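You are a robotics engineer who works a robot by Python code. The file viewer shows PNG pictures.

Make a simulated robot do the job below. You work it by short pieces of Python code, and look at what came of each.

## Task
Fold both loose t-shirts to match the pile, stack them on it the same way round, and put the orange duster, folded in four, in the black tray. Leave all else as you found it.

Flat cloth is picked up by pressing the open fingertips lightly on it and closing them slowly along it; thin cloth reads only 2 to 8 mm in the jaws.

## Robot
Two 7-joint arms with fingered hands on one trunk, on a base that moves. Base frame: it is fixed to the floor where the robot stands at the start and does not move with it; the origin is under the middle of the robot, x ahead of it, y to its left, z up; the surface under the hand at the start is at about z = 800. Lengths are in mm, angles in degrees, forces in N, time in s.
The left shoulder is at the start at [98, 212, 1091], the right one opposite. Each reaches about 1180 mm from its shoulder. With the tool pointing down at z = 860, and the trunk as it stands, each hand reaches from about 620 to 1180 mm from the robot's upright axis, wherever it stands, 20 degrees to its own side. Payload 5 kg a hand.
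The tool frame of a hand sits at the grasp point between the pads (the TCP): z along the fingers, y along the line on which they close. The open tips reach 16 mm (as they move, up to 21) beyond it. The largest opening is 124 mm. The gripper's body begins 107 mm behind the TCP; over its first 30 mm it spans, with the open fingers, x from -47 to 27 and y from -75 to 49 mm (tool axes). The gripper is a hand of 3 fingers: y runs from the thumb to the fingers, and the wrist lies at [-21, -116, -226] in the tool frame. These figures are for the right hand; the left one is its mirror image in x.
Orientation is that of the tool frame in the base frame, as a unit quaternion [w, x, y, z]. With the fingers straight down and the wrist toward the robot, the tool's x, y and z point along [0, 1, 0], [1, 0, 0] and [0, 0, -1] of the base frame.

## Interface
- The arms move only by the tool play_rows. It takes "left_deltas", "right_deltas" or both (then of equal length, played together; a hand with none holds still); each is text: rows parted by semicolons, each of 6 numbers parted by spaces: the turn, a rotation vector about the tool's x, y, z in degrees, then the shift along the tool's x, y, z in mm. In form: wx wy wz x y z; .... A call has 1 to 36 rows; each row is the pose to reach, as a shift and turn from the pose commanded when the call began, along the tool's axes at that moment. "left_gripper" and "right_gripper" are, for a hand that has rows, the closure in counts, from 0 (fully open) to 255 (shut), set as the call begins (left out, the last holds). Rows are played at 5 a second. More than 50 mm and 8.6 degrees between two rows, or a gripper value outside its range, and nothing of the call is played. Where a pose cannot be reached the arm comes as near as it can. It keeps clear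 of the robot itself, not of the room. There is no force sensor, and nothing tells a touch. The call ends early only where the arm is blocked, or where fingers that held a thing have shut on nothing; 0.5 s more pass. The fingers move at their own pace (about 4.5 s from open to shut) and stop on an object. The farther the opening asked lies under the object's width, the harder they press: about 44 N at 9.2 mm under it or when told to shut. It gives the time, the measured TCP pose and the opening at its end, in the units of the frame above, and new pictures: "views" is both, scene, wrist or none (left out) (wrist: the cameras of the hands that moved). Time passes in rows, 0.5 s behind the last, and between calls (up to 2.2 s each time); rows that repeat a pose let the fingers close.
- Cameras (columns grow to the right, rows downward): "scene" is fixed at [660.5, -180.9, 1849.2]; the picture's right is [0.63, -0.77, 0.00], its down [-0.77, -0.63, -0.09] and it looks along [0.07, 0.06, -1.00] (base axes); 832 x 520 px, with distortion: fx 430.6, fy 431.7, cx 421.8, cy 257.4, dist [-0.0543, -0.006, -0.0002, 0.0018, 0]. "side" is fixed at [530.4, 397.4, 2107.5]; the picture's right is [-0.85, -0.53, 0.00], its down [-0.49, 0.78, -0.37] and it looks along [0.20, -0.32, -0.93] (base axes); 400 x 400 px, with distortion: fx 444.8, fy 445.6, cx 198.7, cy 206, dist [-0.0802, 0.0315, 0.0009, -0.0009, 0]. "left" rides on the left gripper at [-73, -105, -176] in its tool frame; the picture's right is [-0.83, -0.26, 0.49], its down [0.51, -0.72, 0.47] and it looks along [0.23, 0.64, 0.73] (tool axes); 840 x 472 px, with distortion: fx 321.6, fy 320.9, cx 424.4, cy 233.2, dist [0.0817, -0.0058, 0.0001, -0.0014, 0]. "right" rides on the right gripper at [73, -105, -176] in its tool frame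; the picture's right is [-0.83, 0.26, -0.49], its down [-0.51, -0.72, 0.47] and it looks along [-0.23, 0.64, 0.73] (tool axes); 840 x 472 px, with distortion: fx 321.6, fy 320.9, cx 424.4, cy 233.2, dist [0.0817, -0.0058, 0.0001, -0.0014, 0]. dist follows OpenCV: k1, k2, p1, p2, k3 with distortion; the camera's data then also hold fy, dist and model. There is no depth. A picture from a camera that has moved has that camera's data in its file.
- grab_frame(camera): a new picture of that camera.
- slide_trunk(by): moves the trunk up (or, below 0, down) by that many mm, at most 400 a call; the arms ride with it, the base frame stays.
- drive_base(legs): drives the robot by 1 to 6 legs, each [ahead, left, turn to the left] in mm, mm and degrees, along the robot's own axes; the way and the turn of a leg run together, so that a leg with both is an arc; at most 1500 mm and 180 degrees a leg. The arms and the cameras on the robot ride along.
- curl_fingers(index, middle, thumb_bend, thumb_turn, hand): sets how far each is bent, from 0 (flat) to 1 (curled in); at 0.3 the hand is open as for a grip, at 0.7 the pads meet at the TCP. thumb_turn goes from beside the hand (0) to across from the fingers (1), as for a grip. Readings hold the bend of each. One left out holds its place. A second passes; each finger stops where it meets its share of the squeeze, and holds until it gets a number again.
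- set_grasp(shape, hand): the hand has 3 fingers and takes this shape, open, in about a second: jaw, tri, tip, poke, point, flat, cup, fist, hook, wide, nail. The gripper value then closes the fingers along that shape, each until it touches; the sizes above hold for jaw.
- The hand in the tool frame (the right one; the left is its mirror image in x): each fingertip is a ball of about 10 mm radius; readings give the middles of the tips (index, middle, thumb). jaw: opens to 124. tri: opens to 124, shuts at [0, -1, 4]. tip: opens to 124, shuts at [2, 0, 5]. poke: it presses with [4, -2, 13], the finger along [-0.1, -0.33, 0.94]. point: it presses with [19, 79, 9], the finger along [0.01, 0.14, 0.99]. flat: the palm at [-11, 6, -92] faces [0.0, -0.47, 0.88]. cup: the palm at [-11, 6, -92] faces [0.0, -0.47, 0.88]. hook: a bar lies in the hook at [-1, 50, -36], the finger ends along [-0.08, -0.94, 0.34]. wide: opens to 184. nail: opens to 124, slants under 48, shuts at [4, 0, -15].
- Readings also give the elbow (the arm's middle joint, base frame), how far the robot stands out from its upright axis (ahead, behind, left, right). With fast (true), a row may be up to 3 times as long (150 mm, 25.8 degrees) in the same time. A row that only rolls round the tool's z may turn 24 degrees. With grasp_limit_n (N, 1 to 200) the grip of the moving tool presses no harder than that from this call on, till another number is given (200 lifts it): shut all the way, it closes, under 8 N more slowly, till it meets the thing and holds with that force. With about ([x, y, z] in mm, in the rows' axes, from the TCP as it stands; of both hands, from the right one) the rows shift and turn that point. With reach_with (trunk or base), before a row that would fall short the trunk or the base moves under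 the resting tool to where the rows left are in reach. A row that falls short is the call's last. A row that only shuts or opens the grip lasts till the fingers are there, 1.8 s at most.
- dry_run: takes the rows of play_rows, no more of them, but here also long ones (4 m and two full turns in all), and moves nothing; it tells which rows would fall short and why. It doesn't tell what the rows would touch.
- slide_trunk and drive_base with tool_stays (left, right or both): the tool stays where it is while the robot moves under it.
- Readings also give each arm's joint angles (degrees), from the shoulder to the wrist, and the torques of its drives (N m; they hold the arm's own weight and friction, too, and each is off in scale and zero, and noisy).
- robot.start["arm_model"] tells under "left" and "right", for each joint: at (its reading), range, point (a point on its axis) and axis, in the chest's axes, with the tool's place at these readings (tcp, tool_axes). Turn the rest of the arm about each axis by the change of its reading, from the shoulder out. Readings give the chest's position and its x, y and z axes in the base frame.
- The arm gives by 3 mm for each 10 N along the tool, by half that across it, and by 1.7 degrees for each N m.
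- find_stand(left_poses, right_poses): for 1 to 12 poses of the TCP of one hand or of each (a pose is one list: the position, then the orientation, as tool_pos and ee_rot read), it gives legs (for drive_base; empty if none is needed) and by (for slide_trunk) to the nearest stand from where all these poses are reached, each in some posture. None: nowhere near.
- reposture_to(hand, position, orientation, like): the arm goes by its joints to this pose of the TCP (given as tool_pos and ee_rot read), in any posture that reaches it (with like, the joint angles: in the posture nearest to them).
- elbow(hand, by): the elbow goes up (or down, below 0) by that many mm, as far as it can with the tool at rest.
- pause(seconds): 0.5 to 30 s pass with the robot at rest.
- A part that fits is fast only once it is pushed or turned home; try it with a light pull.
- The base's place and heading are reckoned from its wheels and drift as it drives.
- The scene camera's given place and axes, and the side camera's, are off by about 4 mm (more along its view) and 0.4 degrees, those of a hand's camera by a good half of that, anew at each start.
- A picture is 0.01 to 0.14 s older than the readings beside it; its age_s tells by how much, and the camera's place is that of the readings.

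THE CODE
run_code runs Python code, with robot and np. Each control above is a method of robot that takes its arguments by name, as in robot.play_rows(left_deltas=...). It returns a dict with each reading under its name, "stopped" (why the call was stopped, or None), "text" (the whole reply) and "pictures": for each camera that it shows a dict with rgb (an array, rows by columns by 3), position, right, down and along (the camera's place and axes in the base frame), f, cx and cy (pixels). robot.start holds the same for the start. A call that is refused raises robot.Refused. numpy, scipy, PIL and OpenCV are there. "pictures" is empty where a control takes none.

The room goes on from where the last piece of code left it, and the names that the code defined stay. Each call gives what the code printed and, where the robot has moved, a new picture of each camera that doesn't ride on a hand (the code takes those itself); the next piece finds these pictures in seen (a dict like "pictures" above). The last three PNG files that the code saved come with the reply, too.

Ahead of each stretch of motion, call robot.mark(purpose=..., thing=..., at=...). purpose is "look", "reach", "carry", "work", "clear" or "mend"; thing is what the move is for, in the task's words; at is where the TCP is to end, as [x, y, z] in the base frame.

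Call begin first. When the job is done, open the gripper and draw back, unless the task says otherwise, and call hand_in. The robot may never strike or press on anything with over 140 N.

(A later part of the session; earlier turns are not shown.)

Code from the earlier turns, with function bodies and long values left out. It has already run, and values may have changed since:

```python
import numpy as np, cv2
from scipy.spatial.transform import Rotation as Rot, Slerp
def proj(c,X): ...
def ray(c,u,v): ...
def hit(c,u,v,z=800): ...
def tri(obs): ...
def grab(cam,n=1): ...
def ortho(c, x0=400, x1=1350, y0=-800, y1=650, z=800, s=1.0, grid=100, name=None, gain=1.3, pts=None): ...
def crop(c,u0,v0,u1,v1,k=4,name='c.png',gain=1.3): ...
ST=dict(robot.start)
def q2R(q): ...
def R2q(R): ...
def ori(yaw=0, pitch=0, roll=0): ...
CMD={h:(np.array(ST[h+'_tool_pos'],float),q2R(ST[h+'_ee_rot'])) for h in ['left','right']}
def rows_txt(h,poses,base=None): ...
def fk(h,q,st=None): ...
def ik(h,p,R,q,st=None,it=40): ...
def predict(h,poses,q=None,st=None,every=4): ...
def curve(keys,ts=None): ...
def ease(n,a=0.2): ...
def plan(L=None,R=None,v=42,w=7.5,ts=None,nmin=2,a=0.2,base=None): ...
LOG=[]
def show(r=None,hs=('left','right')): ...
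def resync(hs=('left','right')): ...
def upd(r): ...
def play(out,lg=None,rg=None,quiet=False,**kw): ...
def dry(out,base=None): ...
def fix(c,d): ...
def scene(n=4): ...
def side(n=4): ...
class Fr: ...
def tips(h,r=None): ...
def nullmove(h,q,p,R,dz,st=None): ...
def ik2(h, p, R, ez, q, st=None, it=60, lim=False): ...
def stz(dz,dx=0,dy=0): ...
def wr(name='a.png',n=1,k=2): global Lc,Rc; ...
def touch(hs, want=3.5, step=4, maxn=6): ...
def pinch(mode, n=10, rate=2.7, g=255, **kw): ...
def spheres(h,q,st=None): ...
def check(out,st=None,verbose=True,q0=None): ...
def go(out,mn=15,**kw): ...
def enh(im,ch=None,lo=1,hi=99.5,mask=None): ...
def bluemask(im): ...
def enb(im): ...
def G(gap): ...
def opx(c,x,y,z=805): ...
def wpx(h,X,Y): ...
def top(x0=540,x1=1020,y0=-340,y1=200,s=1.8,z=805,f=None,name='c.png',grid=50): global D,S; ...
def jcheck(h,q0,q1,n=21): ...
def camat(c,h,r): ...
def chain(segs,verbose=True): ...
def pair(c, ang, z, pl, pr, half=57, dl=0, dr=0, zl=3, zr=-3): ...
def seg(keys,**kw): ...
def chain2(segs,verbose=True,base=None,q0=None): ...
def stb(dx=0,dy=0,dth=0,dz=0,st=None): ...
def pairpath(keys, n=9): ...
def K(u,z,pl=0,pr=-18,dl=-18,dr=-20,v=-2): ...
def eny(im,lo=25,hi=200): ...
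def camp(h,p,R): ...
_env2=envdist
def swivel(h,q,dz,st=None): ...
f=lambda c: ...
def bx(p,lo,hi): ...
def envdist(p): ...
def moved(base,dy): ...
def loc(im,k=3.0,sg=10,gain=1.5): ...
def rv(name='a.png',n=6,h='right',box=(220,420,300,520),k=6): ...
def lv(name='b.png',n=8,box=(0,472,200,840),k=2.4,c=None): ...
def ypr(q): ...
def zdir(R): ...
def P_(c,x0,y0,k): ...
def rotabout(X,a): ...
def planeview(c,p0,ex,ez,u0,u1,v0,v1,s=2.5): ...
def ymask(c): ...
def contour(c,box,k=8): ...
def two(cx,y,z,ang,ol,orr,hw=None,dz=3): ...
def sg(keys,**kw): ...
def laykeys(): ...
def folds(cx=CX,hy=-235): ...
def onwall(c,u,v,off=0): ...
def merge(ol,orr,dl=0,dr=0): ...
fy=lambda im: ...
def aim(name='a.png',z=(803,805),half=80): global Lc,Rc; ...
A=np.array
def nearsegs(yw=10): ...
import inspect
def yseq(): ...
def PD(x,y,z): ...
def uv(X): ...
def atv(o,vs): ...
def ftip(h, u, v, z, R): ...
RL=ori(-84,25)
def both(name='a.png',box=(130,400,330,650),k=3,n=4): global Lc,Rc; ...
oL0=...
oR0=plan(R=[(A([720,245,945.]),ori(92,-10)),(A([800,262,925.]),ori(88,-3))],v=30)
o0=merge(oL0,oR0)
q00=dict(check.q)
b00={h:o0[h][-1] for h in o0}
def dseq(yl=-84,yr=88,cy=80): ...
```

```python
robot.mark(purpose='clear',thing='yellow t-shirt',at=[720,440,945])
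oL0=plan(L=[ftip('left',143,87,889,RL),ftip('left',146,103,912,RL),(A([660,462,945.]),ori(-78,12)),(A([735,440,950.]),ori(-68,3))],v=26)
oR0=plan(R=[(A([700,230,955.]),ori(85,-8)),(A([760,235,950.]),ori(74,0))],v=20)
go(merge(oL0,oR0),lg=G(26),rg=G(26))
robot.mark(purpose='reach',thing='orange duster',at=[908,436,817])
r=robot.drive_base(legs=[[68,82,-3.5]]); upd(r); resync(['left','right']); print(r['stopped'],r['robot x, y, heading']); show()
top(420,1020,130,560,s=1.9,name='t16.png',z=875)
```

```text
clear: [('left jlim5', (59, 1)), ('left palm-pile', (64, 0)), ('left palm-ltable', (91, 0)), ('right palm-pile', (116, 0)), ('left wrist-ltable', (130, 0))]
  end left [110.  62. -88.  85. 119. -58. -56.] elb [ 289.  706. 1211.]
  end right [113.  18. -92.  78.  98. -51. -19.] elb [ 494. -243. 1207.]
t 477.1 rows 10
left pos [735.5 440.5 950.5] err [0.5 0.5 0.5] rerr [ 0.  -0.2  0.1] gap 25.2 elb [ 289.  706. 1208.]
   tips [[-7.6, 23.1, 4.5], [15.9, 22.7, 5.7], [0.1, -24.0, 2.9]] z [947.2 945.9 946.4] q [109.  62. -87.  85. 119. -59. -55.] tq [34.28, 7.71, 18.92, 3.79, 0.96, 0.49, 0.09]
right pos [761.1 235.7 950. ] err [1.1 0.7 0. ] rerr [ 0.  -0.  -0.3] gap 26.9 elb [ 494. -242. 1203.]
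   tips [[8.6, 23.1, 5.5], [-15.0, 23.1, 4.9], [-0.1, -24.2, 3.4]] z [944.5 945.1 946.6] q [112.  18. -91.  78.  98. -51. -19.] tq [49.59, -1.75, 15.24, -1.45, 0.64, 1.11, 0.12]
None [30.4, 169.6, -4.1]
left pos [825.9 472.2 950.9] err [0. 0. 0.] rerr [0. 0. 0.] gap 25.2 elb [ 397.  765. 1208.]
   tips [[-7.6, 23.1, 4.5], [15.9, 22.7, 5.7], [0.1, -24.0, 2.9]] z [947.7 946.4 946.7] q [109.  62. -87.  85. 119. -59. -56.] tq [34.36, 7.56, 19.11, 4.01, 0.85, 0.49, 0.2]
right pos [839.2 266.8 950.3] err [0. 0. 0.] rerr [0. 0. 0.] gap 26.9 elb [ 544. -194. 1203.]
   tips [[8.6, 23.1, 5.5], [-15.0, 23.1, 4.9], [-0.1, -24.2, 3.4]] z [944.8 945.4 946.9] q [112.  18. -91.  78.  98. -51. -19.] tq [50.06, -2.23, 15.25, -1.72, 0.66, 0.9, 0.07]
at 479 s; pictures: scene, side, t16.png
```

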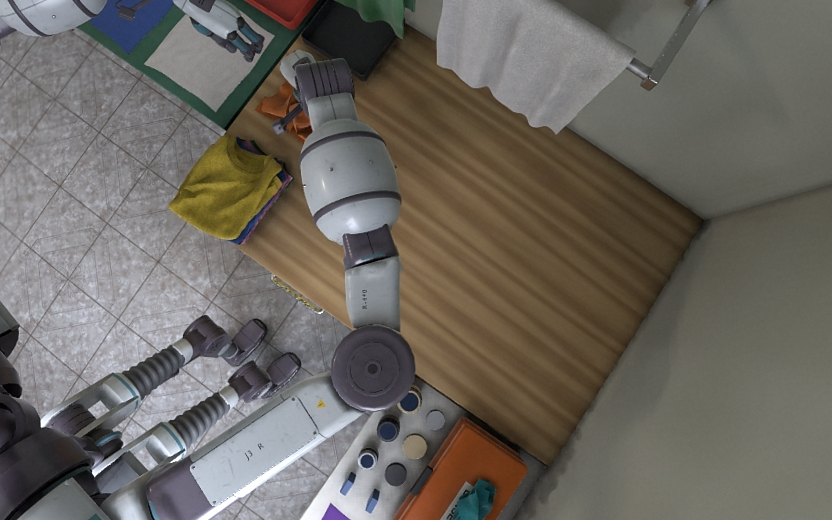

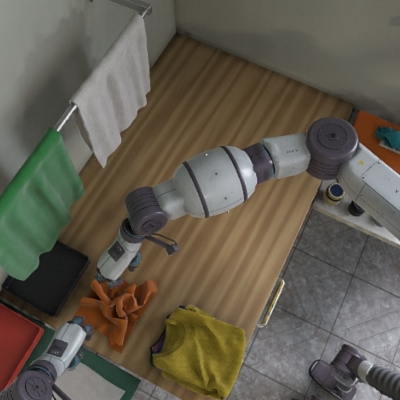

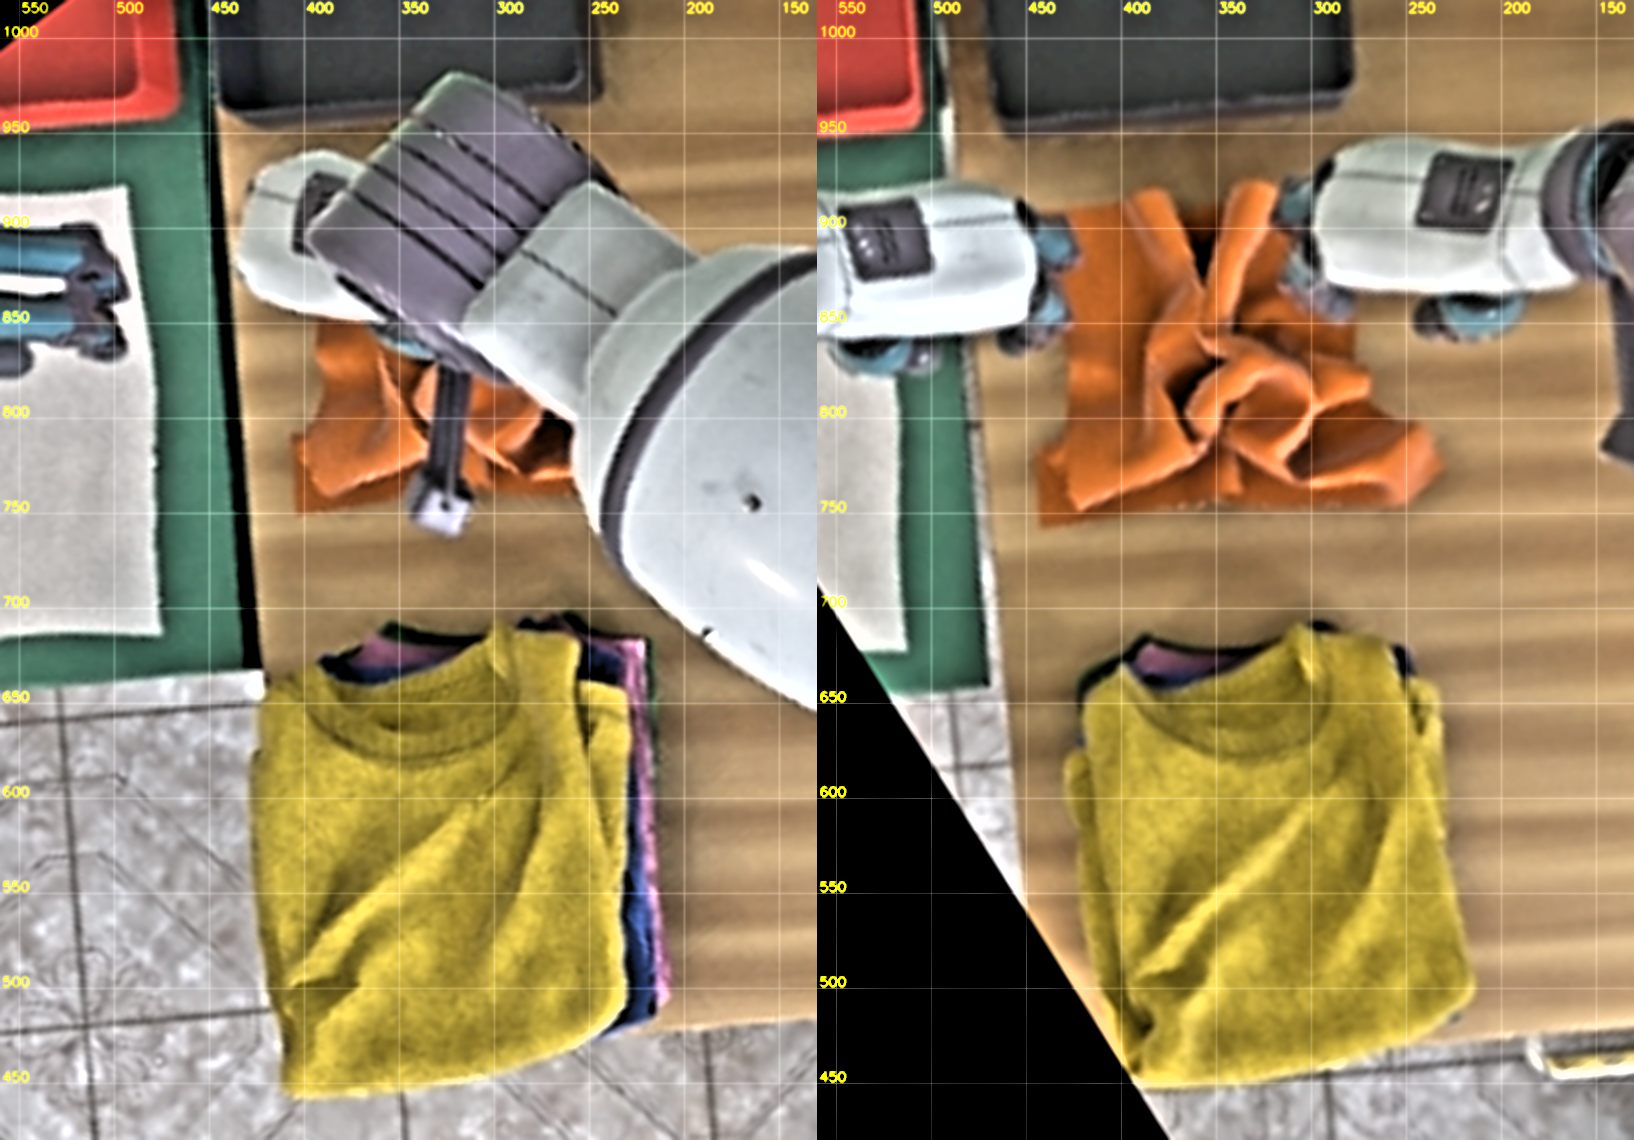

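```python
RLd=ori(-72,4); RRd=ori(70,4)
o=plan(L=[(A([885,452,905.]),ori(-72,4)),(A([908,438,836.]),RLd)],R=[(A([895,274,902.]),ori(70,3)),(A([918,281,830.]),RRd)],v=28)
go(o); aim('a.png',z=(805,799))
```

```text
clear: [('right wrist-towelG', (51, 6)), ('left palm-ltable', (58, 6)), ('right palm-towelG', (63, 3)), ('left palm-towelG', (75, 4)), ('right wrist-towelW', (81, 6))]
  end left [101.  48. -87.  65. 122. -56. -67.] elb [ 472.  686. 1150.]
  end right [102.   9. -87.  55. 102. -47. -39.] elb [ 547. -117. 1118.]
t 481.2 rows 7
left pos [907.9 437.4 835.6] err [-0.1 -0.6 -0.4] rerr [ 0.2 -0.   0.1] gap 25.2 elb [ 472.  686. 1149.]
   tips [[-7.6, 23.1, 4.5], [15.9, 22.7, 5.7], [0.1, -24.0, 2.9]] z [832.7 831.4 831.1] q [101.  48. -86.  65. 122. -56. -67.] tq [40.35, 10.67, 16.52, 4.99, 0.83, 0.3, 0.21]
right pos [917.8 280.9 830. ] err [-0.2 -0.1  0. ] rerr [-0.   0.1 -0.2] gap 26.9 elb [ 546. -117. 1115.]
   tips [[8.6, 23.1, 5.5], [-15.0, 23.1, 4.9], [-0.1, -24.2, 3.4]] z [826.2 826.7 824.9] q [101.   9. -86.  54. 101. -48. -39.] tq [52.08, -4.37, 12.35, 1.47, 0.87, 0.93, 0.14]
at 481 s; pictures: scene, side, a.png
```

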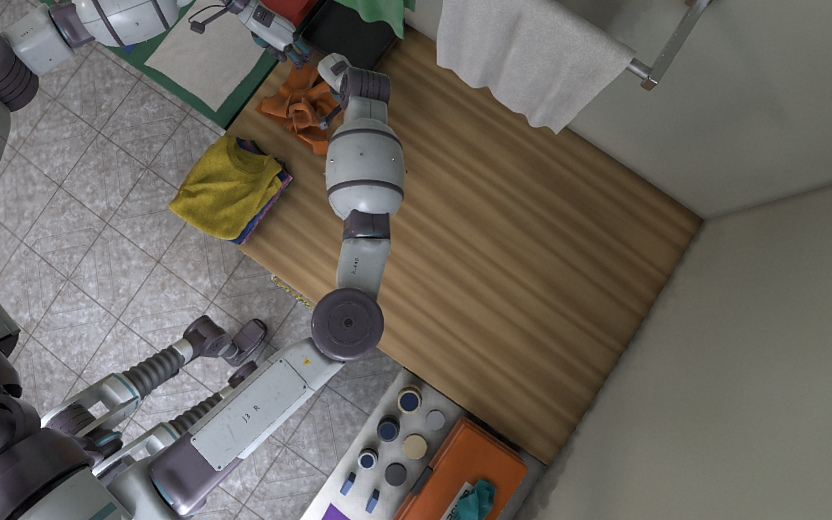

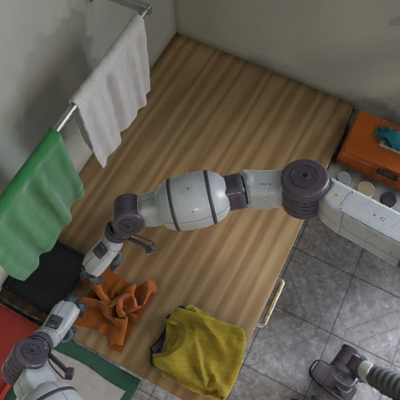

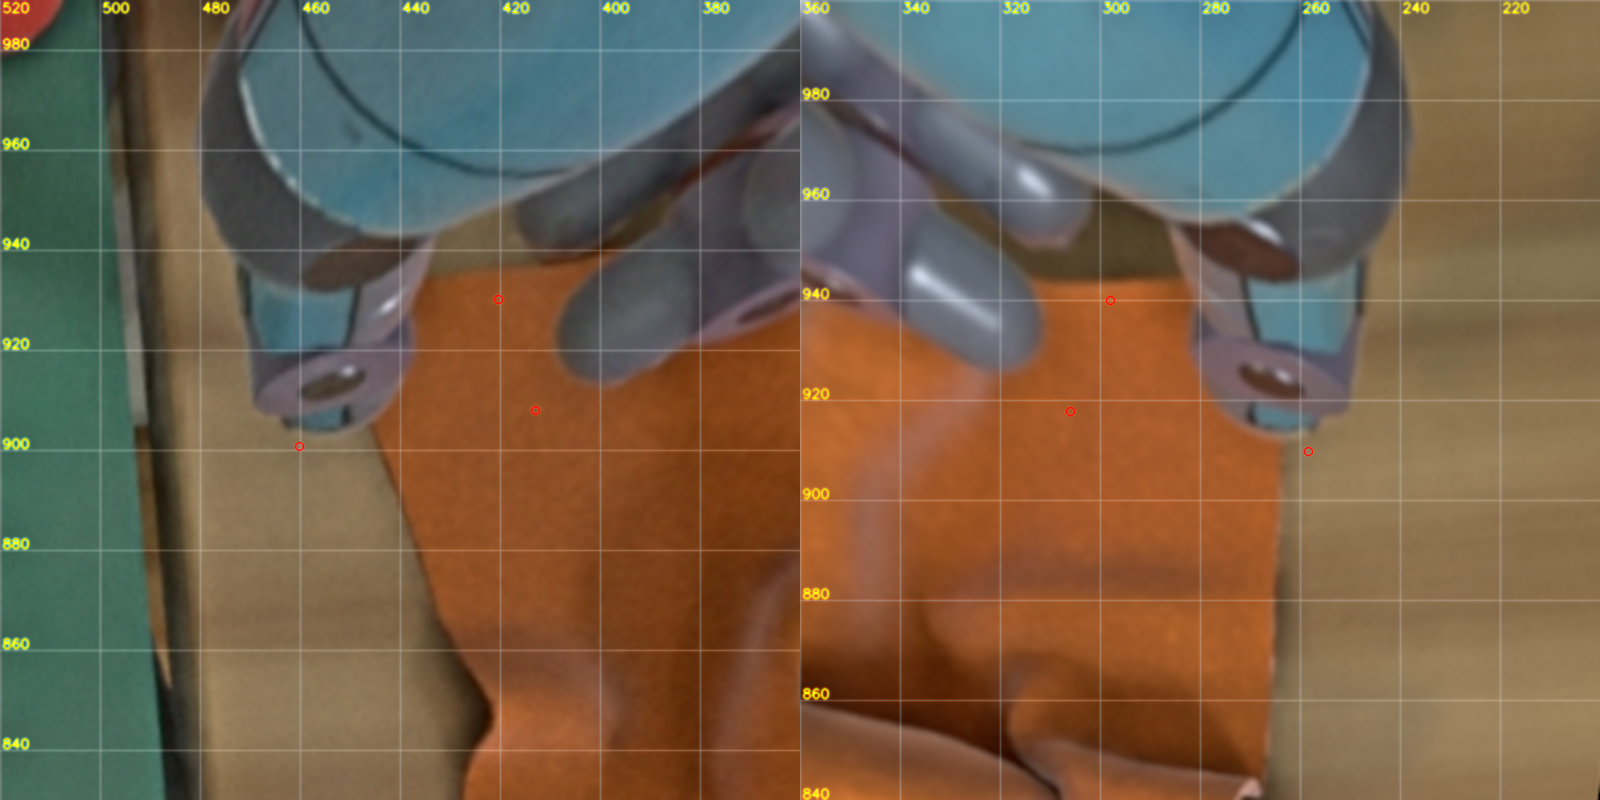

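```python
RLd=ori(-72,2.5); RRd=ori(70,2.5)
o=plan(L=[(A([909,436,819.]),RLd)],R=[(A([920,276,813.]),RRd)],v=9); go(o,quiet=True); show()
touch(['left','right'],want=3,step=3)
pinch({'left':1,'right':1},n=9)
o=plan(L=[(A([908,425,845.]),RLd)],R=[(A([920,287,839.]),RRd)],v=14); go(o)
both('a5.png',box=(130,420,300,680),k=2.5)
```

```text
clear: [('left palm-ltable', (44, 1)), ('right wrist-towelG', (49, 1)), ('right palm-towelG', (75, 0)), ('right wrist-towelW', (79, 1)), ('right palm-table', (80, 1))]
  end left [101.  47. -87.  64. 121. -56. -67.] elb [ 477.  680. 1145.]
  end right [101.   8. -87.  52. 101. -48. -40.] elb [ 546. -109. 1110.]
left pos [909.1 435.9 818.8] err [ 0.1 -0.1 -0.2] rerr [-0.  -0.1  0.2] gap 25.2 elb [ 477.  679. 1143.]
   tips [[-7.6, 23.1, 4.5], [15.9, 22.7, 5.7], [0.1, -24.0, 2.9]] z [815.3 814.1 814.8] q [100.  47. -87.  63. 121. -56. -67.] tq [40.05, 10.11, 16.85, 4.8, 1.01, 0.37, 0.21]
right pos [919.9 275.9 813.2] err [-0.1 -0.1  0.2] rerr [-0.2  0.1 -0.2] gap 26.9 elb [ 547. -109. 1113.]
   tips [[8.6, 23.1, 5.5], [-15.0, 23.1, 4.9], [-0.1, -24.2, 3.4]] z [808.8 809.3 808.7] q [101.   8. -88.  52. 102. -48. -41.] tq [51.73, -3.7, 11.9, 1.05, 0.9, 0.82, 0.18]
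{'left': (818.3, np.float64(2.3)), 'right': (810.4, np.float64(0.4))}
{'right': (810.2, np.float64(3.2))}
t 485.2 rows 9
left pos [912.3 425.6 816.8] err [-0.2  0.3  0.8] rerr [-0.1  0.1  0.2] gap 0.0 elb [ 481.  673. 1141.]
   tips [[-9.7, 3.5, 4.9], [16.2, -0.5, 2.4], [0.4, -5.0, 3.2]] z [812.1 814.4 813.4] q [100.  46. -87.  63. 120. -56. -67.] tq [39.12, 9.65, 15.85, 4.68, 0.77, 0.25, 0.12]
right pos [923.9 286.9 809. ] err [-0.2 -0.3  2. ] rerr [ 0.1 -0.  -0.2] gap 0.0 elb [ 548.  -92. 1110.]
   tips [[9.1, 4.5, 4.9], [-14.1, 1.7, 4.0], [-1.2, -4.8, 2.9]] z [804.3 805.1 805.9] q [101.   6. -87.  50. 102. -48. -42.] tq [49.44, -4.84, 10.38, 0.75, 0.9, 0.75, 0.09]
clear: [('right wrist-towelG', (45, 0)), ('left palm-ltable', (54, 0)), ('right palm-towelG', (64, 2)), ('right wrist-towelW', (81, 0)), ('left palm-towelG', (83, 2))]
  end left [102.  48. -87.  66. 120. -56. -64.] elb [ 476.  683. 1155.]
  end right [103.   8. -88.  53. 102. -48. -38.] elb [ 551. -106. 1127.]
t 486.4 rows 3
left pos [908.2 425.5 844.5] err [ 0.2  0.5 -0.5] rerr [-0.1  0.1  0.2] gap 0.0 elb [ 477.  682. 1157.]
   tips [[-8.2, 5.8, 6.0], [16.1, 4.3, 5.4], [0.6, -8.3, 4.4]] z [838.8 839.3 839.7] q [102.  48. -88.  66. 120. -56. -64.] tq [41.19, 8.71, 17.36, 3.74, 1.13, 0.17, 0.1]
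right pos [919.6 287.  838.4] err [-0.4  0.  -0.6] rerr [ 0.1 -0.  -0.2] gap 0.0 elb [ 550. -106. 1125.]
   tips [[8.5, 6.8, 5.9], [-15.1, 3.2, 4.4], [-0.6, -7.1, 4.1]] z [832.8 834.2 834. ] q [102.   8. -87.  53. 101. -49. -38.] tq [52.7, -4.44, 12.58, 0.22, 1.07, 0.68, 0.06]
at 487 s; pictures: scene, side, a5.png
```

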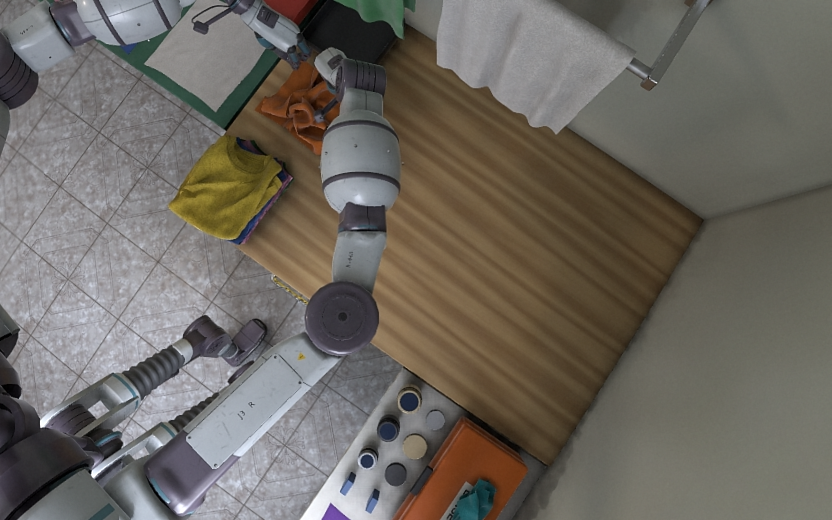

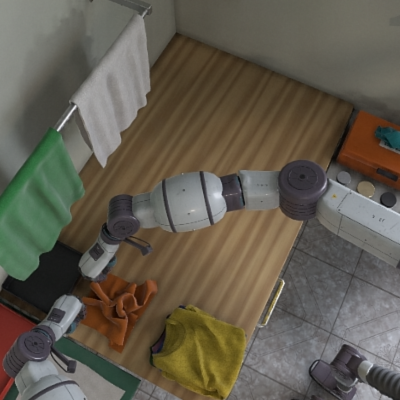

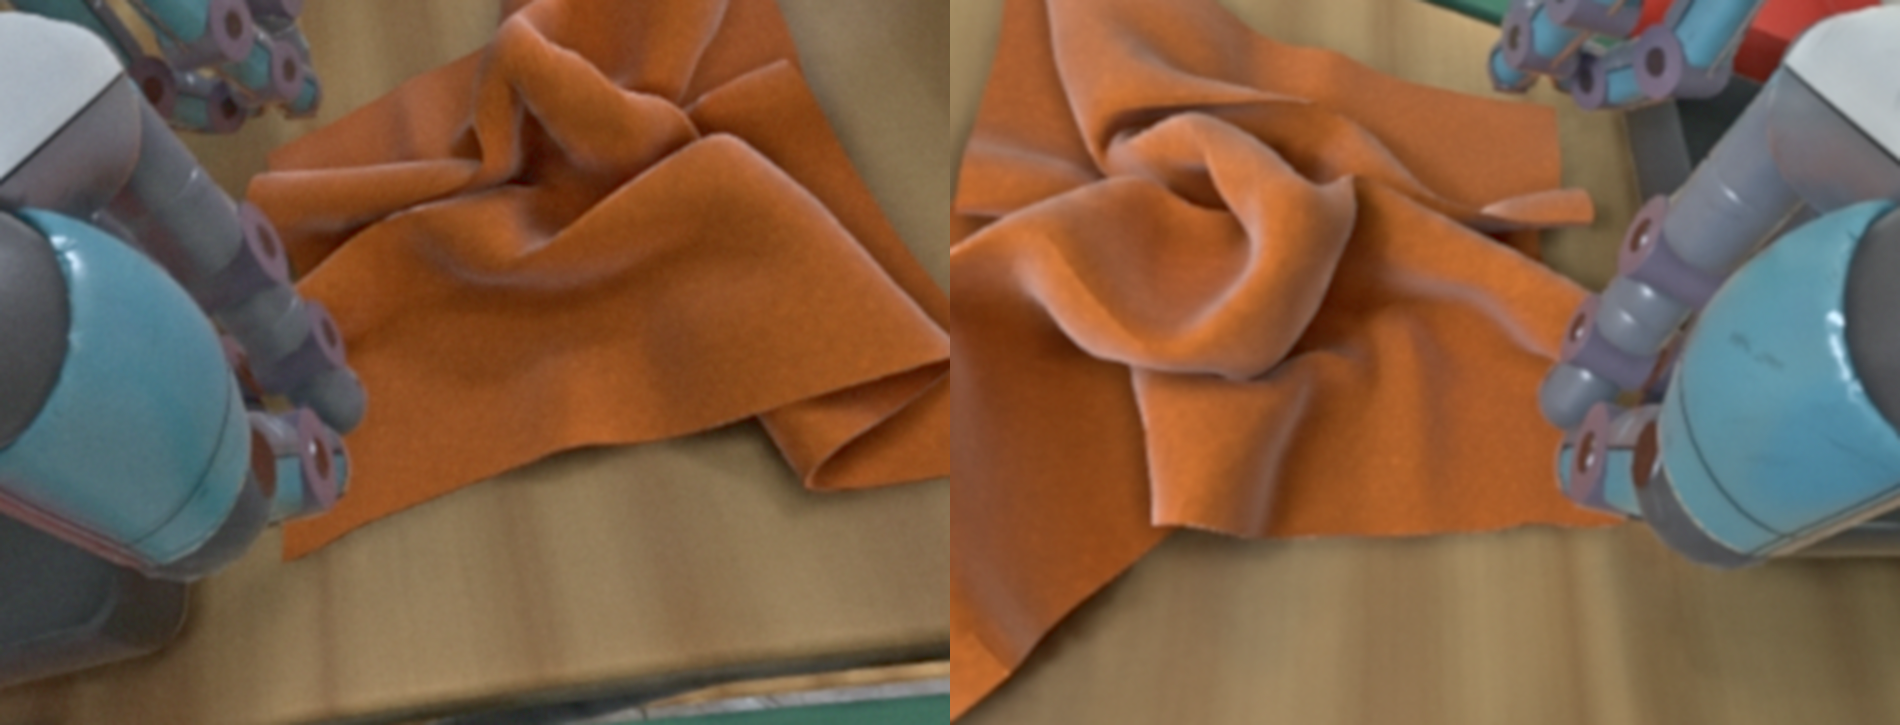

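```python
robot.mark(purpose='mend',thing='orange duster',at=[910,420,817])
RLd=ori(-72,2.7); RRd=ori(70,2.7)
zl=[844,843,841,838,834,829,824,820,818]; 
o={'left':[(A([908+min(i,4)*.4,425-min(i,4)*1.4,z]),RLd) for i,z in enumerate(zl)],'right':[(A([920-min(i,4)*.5,287+min(i,4)*.9,z-7.5]),RRd) for i,z in enumerate(zl)]}
go(o,lg=G(29),rg=G(28),quiet=True)
touch(['left','right'],want=4.5,step=4); show()
aim('a.png',z=(805,799))
```

```text
clear: [('right wrist-towelG', (46, 0)), ('left palm-ltable', (49, 8)), ('right palm-towelG', (65, 0)), ('Lpalm-Rpalm', (75, 8)), ('right palm-table', (78, 8))]
  end left [101.  47. -88.  64. 121. -55. -66.] elb [ 481.  675. 1144.]
  end right [101.   7. -87.  52. 101. -47. -40.] elb [ 547.  -98. 1110.]
{'left': (818.2, np.float64(4.2)), 'right': (809.8, np.float64(3.3))}
{'right': (809.7, np.float64(4.4))}
left pos [909.6 419.3 818.3] err [ 0.  -0.1  4.3] rerr [0.5 0.1 0.2] gap 27.3 elb [ 482.  672. 1142.]
   tips [[-9.0, 24.0, 5.4], [14.7, 24.0, 4.5], [0.2, -25.1, 2.5]] z [813.8 814.8 814.8] q [100.  46. -87.  64. 120. -55. -66.] tq [35.56, 8.88, 13.17, 4.9, 0.27, -0.08, 0.11]
right pos [917.6 290.7 809.7] err [-0.4  0.1  4.4] rerr [ 0.4  0.1 -0.2] gap 27.3 elb [ 548.  -94. 1111.]
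   tips [[8.9, 23.2, 5.4], [-15.7, 22.8, 5.3], [0.2, -24.8, 3.7]] z [805.3 805.3 805. ] q [101.   6. -88.  51. 102. -48. -40.] tq [45.2, -4.84, 8.07, 0.59, 0.79, -0.07, 0.11]
at 491 s; pictures: scene, side, a.png
```

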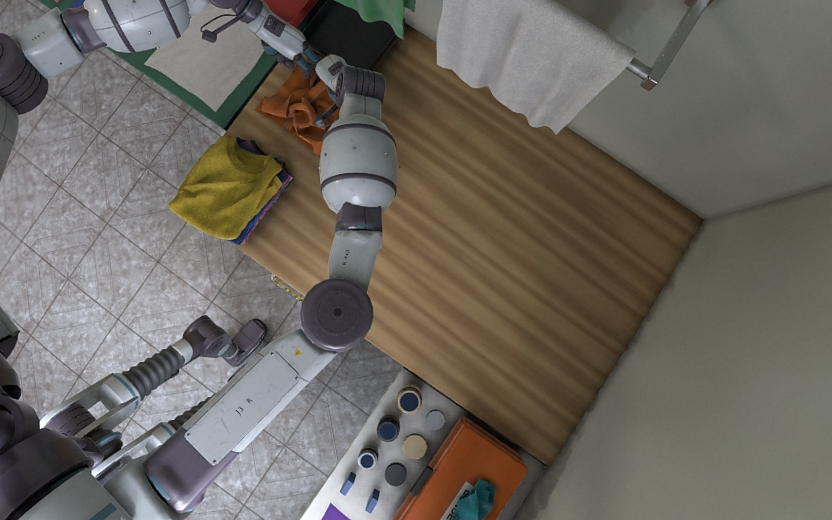

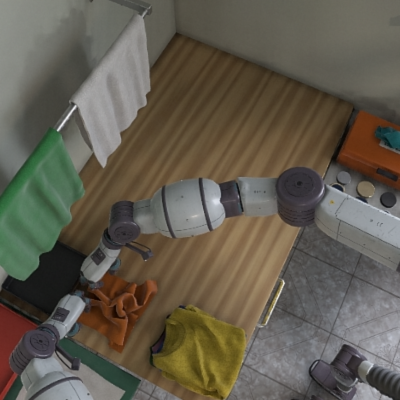

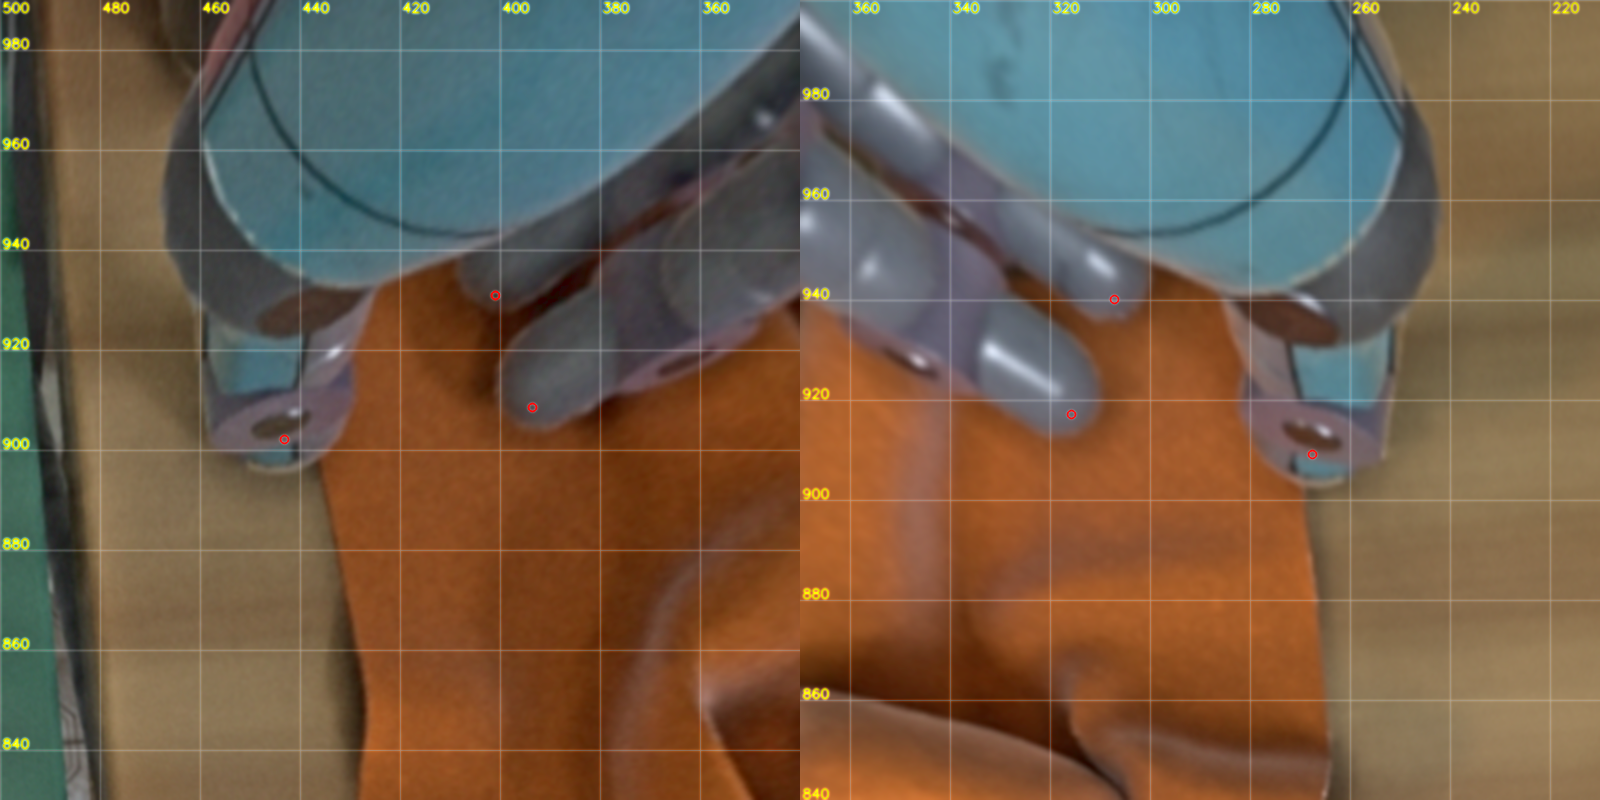

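```python
def pinch2(mode,n=10,rate=2.7,dz=-1.2,dp=1.2,tot=None):
    o={}
    for h,m in mode.items():
        p,R=CMD[h]; d=R.apply([0,1,0]); d[2]=0; d/=np.linalg.norm(d); half=tot or (ST[h+'_finger_gap']+3)/2
        dpp=dp[h] if isinstance(dp,dict) else dp
        o[h]=[(p+d*m*min(half,rate*(i+1))+[0,0,dz*min(1,(i+1)/5)],R*Rot.from_euler('x',-dpp*min(1,(i+1)/5),degrees=True)) for i in range(n)]
    return play(o,lg=255 if 'left' in mode else None,rg=255 if 'right' in mode else None)
pinch2({'left':1,'right':1},n=10,tot=13)
both('a6.png',box=(200,420,330,600),k=3.5)
```

```text
t 493.4 rows 10
left pos [913.4 407.5 817.8] err [-0.2  0.5  5. ] rerr [0.3 0.2 0. ] gap 0.0 elb [ 484.  668. 1137.]
   tips [[-9.0, 0.5, 3.5], [15.5, -0.8, 2.5], [2.2, -7.4, 2.8]] z [814.3 815.3 814.5] q [100.  46. -86.  64. 120. -54. -66.] tq [35.93, 8.12, 14.21, 5.05, 0.76, -0.04, 0.22]
right pos [921.8 301.9 808.6] err [-0.6 -0.9  4.5] rerr [ 0.1 -0.  -0.2] gap 0.0 elb [ 547.  -85. 1106.]
   tips [[8.7, 2.0, 5.5], [-15.5, 0.4, 3.7], [-2.0, -5.7, 3.0]] z [803.2 804.9 805.2] q [100.   5. -86.  49. 102. -47. -42.] tq [46.74, -4.64, 9.0, 0.34, 0.51, 0.68, 0.05]
at 493 s; pictures: scene, side, a6.png
```

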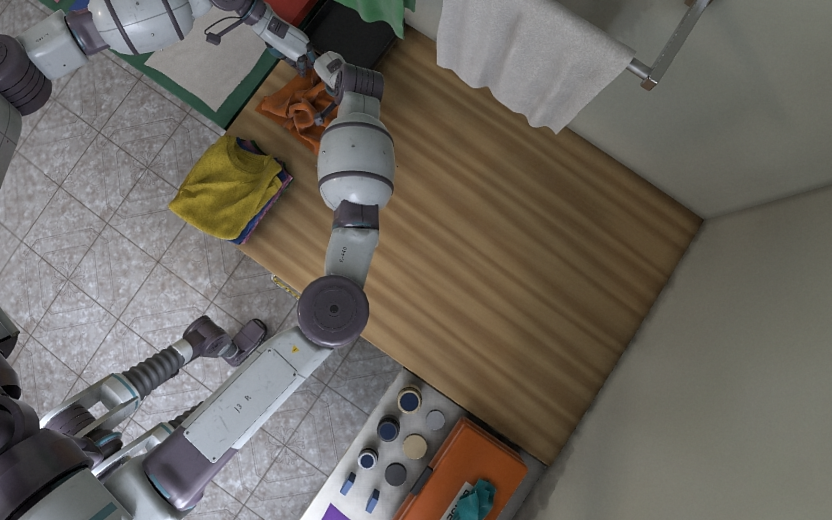

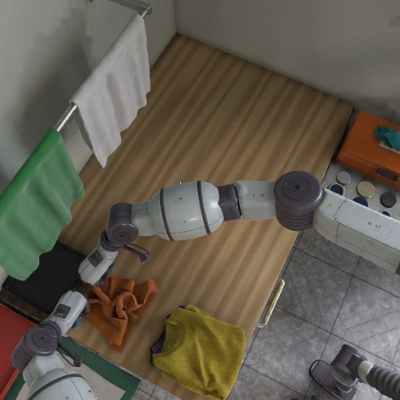

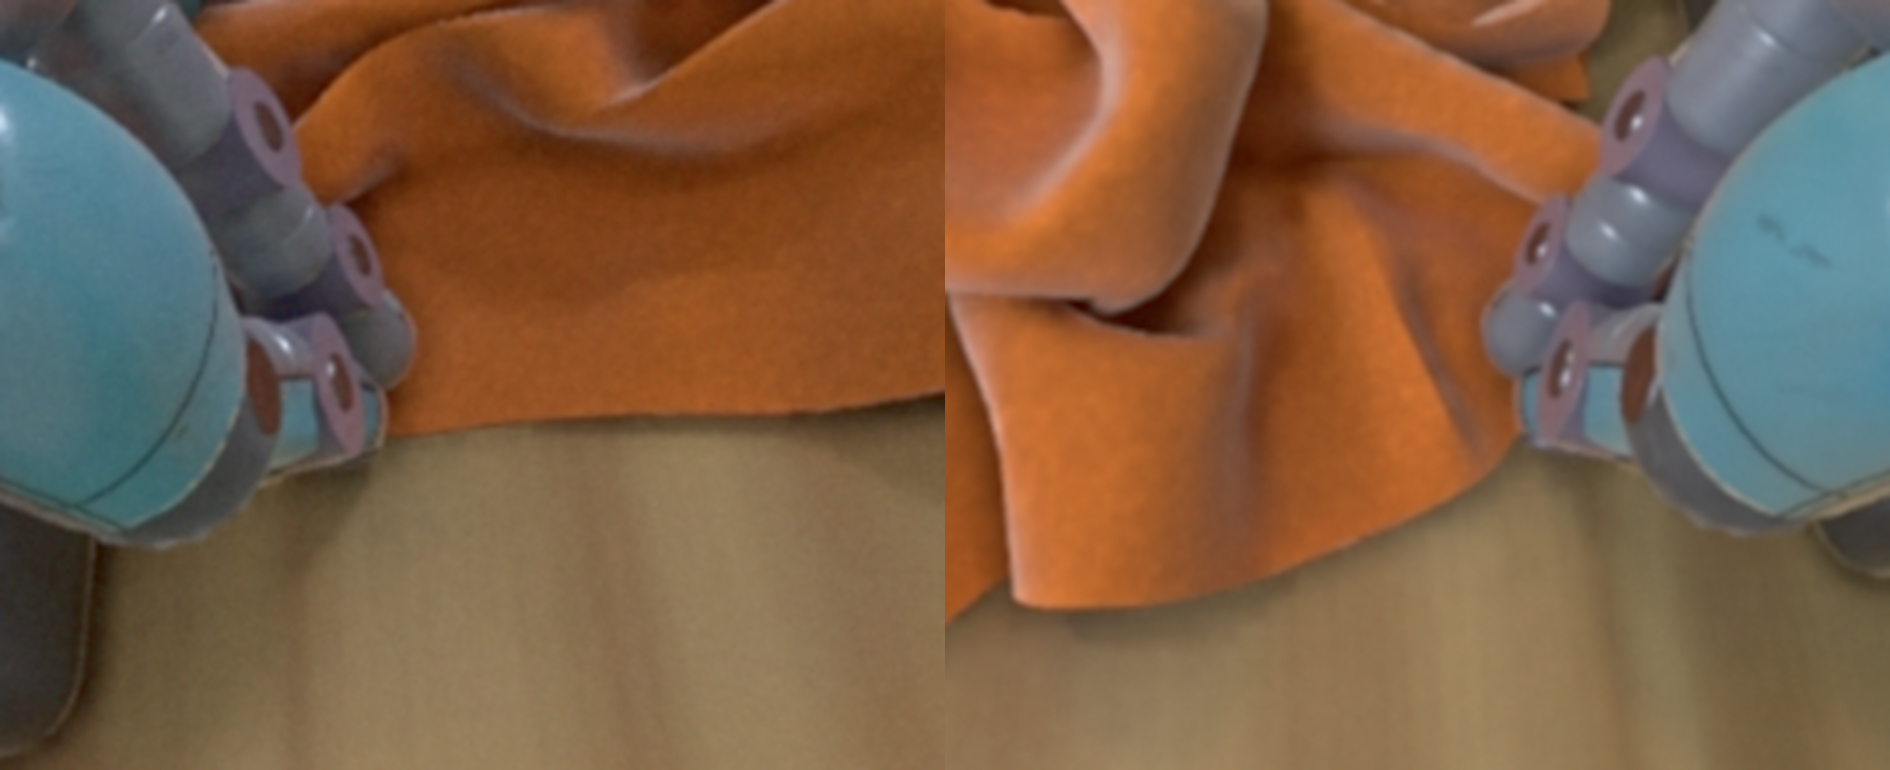

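```python
o=plan(L=[(CMD['left'][0]+[0,4,20],CMD['left'][1])],R=[(CMD['right'][0]+[0,-4,20],CMD['right'][1])],v=12); go(o)
both('a7.png',box=(100,420,300,680),k=2.5)
```

```text
clear: [('right wrist-towelG', (47, 1)), ('left palm-ltable', (57, 0)), ('Lpalm-Rpalm', (59, 0)), ('right palm-towelG', (72, 1)), ('right palm-table', (81, 0))]
  end left [100.  46. -86.  64. 121. -55. -65.] elb [ 481.  672. 1145.]
  end right [101.   6. -86.  51. 102. -47. -40.] elb [ 547.  -93. 1114.]
t 495.1 rows 2
left pos [913.7 411.2 832.7] err [ 0.1  0.2 -0.1] rerr [0.2 0.2 0.2] gap 0.0 elb [ 482.  674. 1148.]
   tips [[-8.7, 5.7, 5.1], [15.3, 4.5, 5.3], [2.5, -5.8, 3.3]] z [827.9 827.8 829. ] q [101.  46. -87.  65. 121. -55. -65.] tq [41.09, 9.11, 16.35, 4.46, 0.95, 0.28, 0.18]
right pos [921.6 298.7 824.2] err [-0.8 -0.1  0.1] rerr [-0.   0.1 -0.2] gap 0.0 elb [ 549.  -95. 1114.]
   tips [[9.7, 5.0, 4.8], [-15.8, 4.5, 2.9], [-2.0, -5.7, 3.0]] z [819.8 821.6 820.8] q [101.   6. -86.  51. 102. -47. -40.] tq [52.43, -4.8, 11.47, 1.11, 1.01, 0.66, 0.15]
at 496 s; pictures: scene, side, a7.png
```

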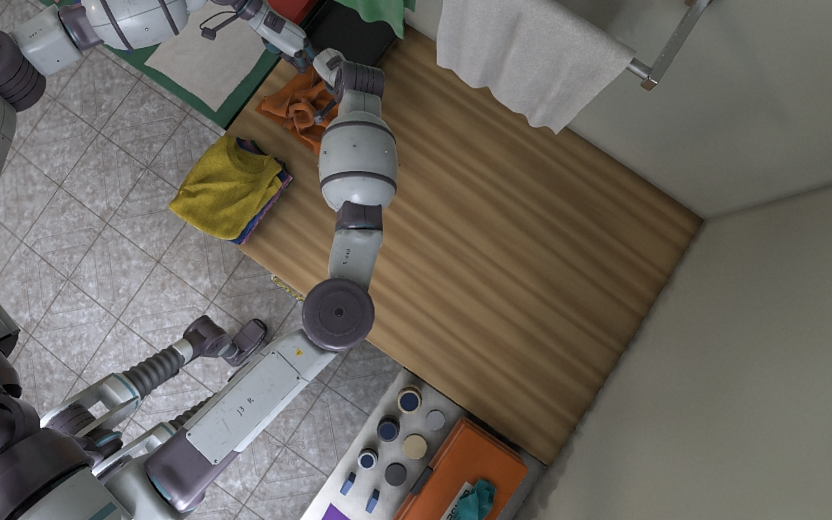

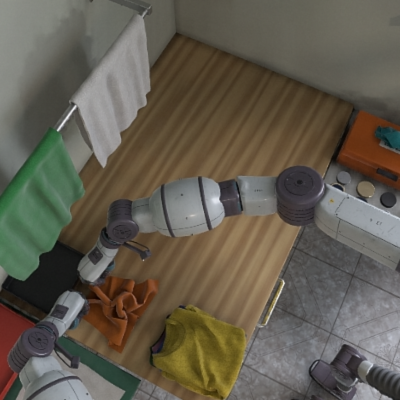

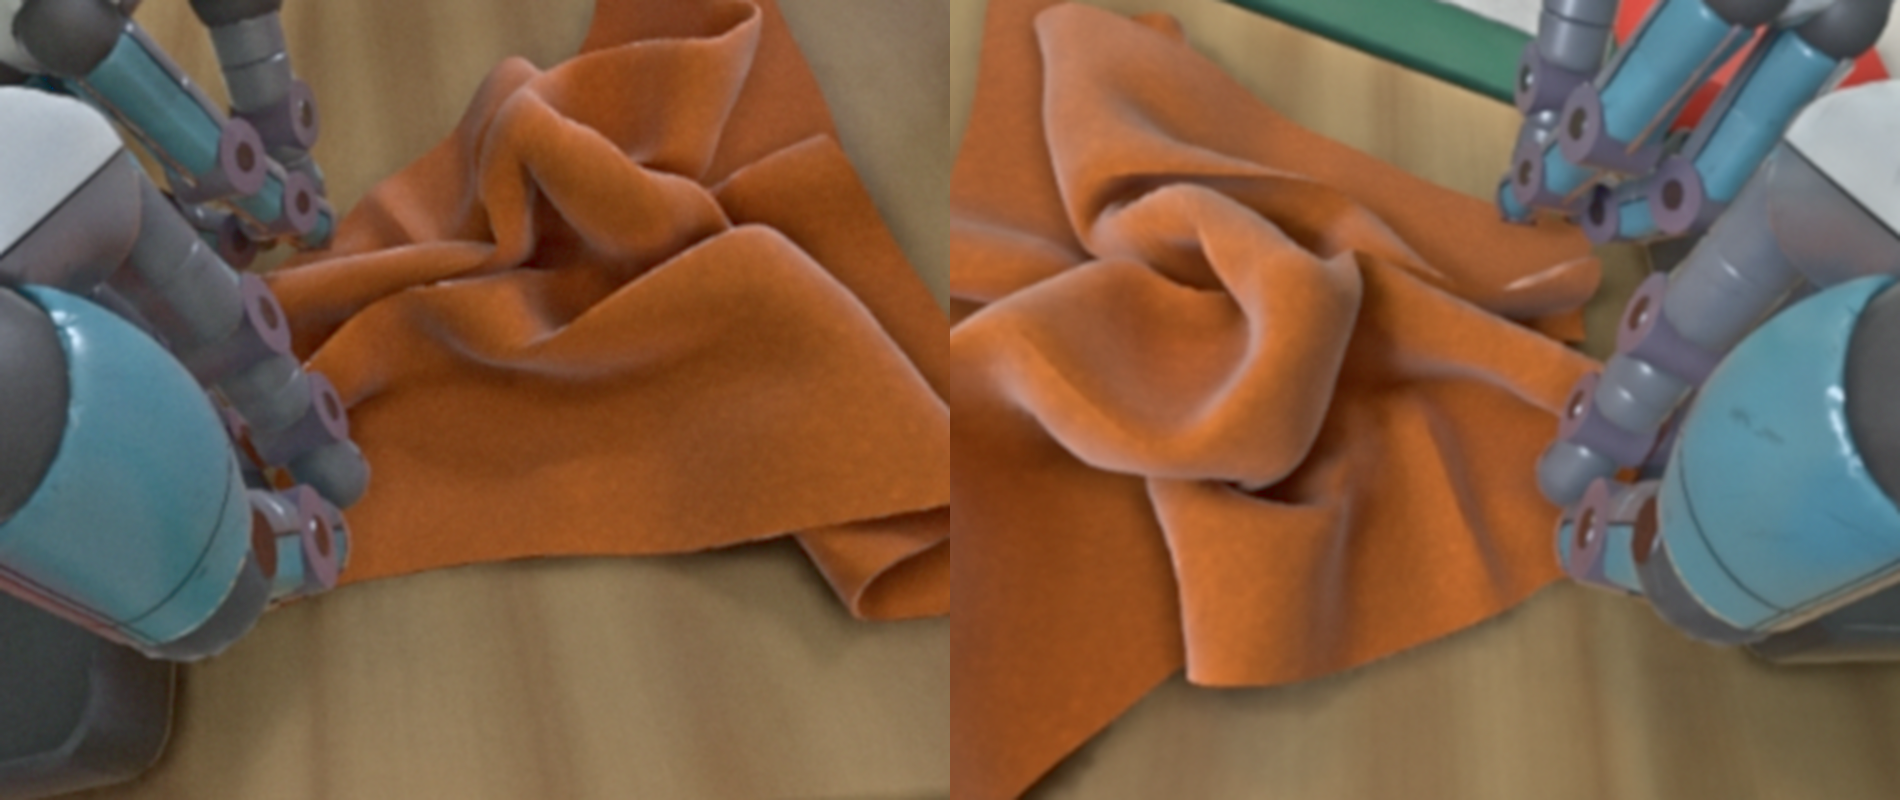

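```python
def pitch_of(q):
    R=Rot.from_quat([q[1],q[2],q[3],q[0]]); y=R.apply([0,1,0]); x=R.apply([1,0,0]); return round(np.degrees(np.arcsin(y[2])),2),round(np.degrees(np.arcsin(x[2])),2)
for r in LOG[-14:]:
    print(r['clock'],[(r[h+'_tool_pos'][2],pitch_of(r[h+'_ee_rot']),r[h+'_finger_gap'],[t[2] for t in r[h+'_fingertips']]) for h in ('left','right')])
print(ST['left_bend'],ST['right_bend'])
aim('a.png',z=(805,799))
```

```text
472.7 [(871.3, (np.float64(25.08), np.float64(-0.29)), 36.4, [5.3, 4.8, 2.5]), (941.1, (np.float64(-15.76), np.float64(-0.12)), 29.7, [5.0, 4.1, 3.8])]
477.1 [(950.5, (np.float64(2.99), np.float64(-0.23)), 25.2, [4.5, 5.7, 2.9]), (950.0, (np.float64(0.0), np.float64(0.0)), 26.9, [5.5, 4.9, 3.4])]
479.1 [(950.9, (np.float64(3.13), np.float64(-0.04)), 25.2, [4.5, 5.7, 2.9]), (950.3, (np.float64(0.0), np.float64(0.0)), 26.9, [5.5, 4.9, 3.4])]
481.2 [(835.6, (np.float64(3.83), np.float64(-0.02)), 25.2, [4.5, 5.7, 2.9]), (830.0, (np.float64(4.05), np.float64(0.13)), 26.9, [5.5, 4.9, 3.4])]
482.0 [(818.8, (np.float64(2.54), np.float64(-0.05)), 25.2, [4.5, 5.7, 2.9]), (813.2, (np.float64(2.66), np.float64(0.11)), 26.9, [5.5, 4.9, 3.4])]
482.5 [(818.3, (np.float64(2.54), np.float64(-0.05)), 25.5, [4.5, 5.7, 2.7]), (810.4, (np.float64(2.66), np.float64(0.11)), 26.9, [5.5, 4.9, 3.4])]
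482.9 [(818.3, (np.float64(2.43), np.float64(-0.03)), 25.5, [4.5, 5.7, 2.7]), (810.2, (np.float64(2.56), np.float64(-0.02)), 26.9, [5.5, 4.9, 3.4])]
485.2 [(816.8, (np.float64(2.56), np.float64(0.06)), 0.0, [4.9, 2.4, 3.2]), (809.0, (np.float64(2.45), np.float64(-0.04)), 0.0, [4.9, 4.0, 2.9])]
486.4 [(844.5, (np.float64(2.56), np.float64(0.06)), 0.0, [6.0, 5.4, 4.4]), (838.4, (np.float64(2.45), np.float64(-0.04)), 0.0, [5.9, 4.4, 4.1])]
489.5 [(818.7, (np.float64(2.56), np.float64(0.06)), 27.6, [5.4, 4.5, 3.6]), (810.9, (np.float64(2.54), np.float64(0.09)), 26.9, [5.4, 5.3, 4.1])]
490.2 [(818.2, (np.float64(2.33), np.float64(0.1)), 27.6, [5.4, 4.5, 2.5]), (809.8, (np.float64(2.45), np.float64(-0.04)), 27.3, [5.4, 5.3, 3.4])]
491.0 [(818.3, (np.float64(2.22), np.float64(0.12)), 27.3, [5.4, 4.5, 2.5]), (809.7, (np.float64(2.32), np.float64(0.06)), 27.3, [5.4, 5.3, 3.7])]
493.4 [(817.8, (np.float64(3.64), np.float64(0.24)), 0.0, [3.5, 2.5, 2.8]), (808.6, (np.float64(3.84), np.float64(-0.03)), 0.0, [5.5, 3.7, 3.0])]
495.1 [(832.7, (np.float64(3.75), np.float64(0.22)), 0.0, [5.1, 5.3, 3.3]), (824.2, (np.float64(3.94), np.float64(0.11)), 0.0, [4.8, 2.9, 3.0])]
[0.7, 0.71, 0.7, 1.0] [0.71, 0.71, 0.7, 1.0]
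at 496 s; pictures: a.png
```

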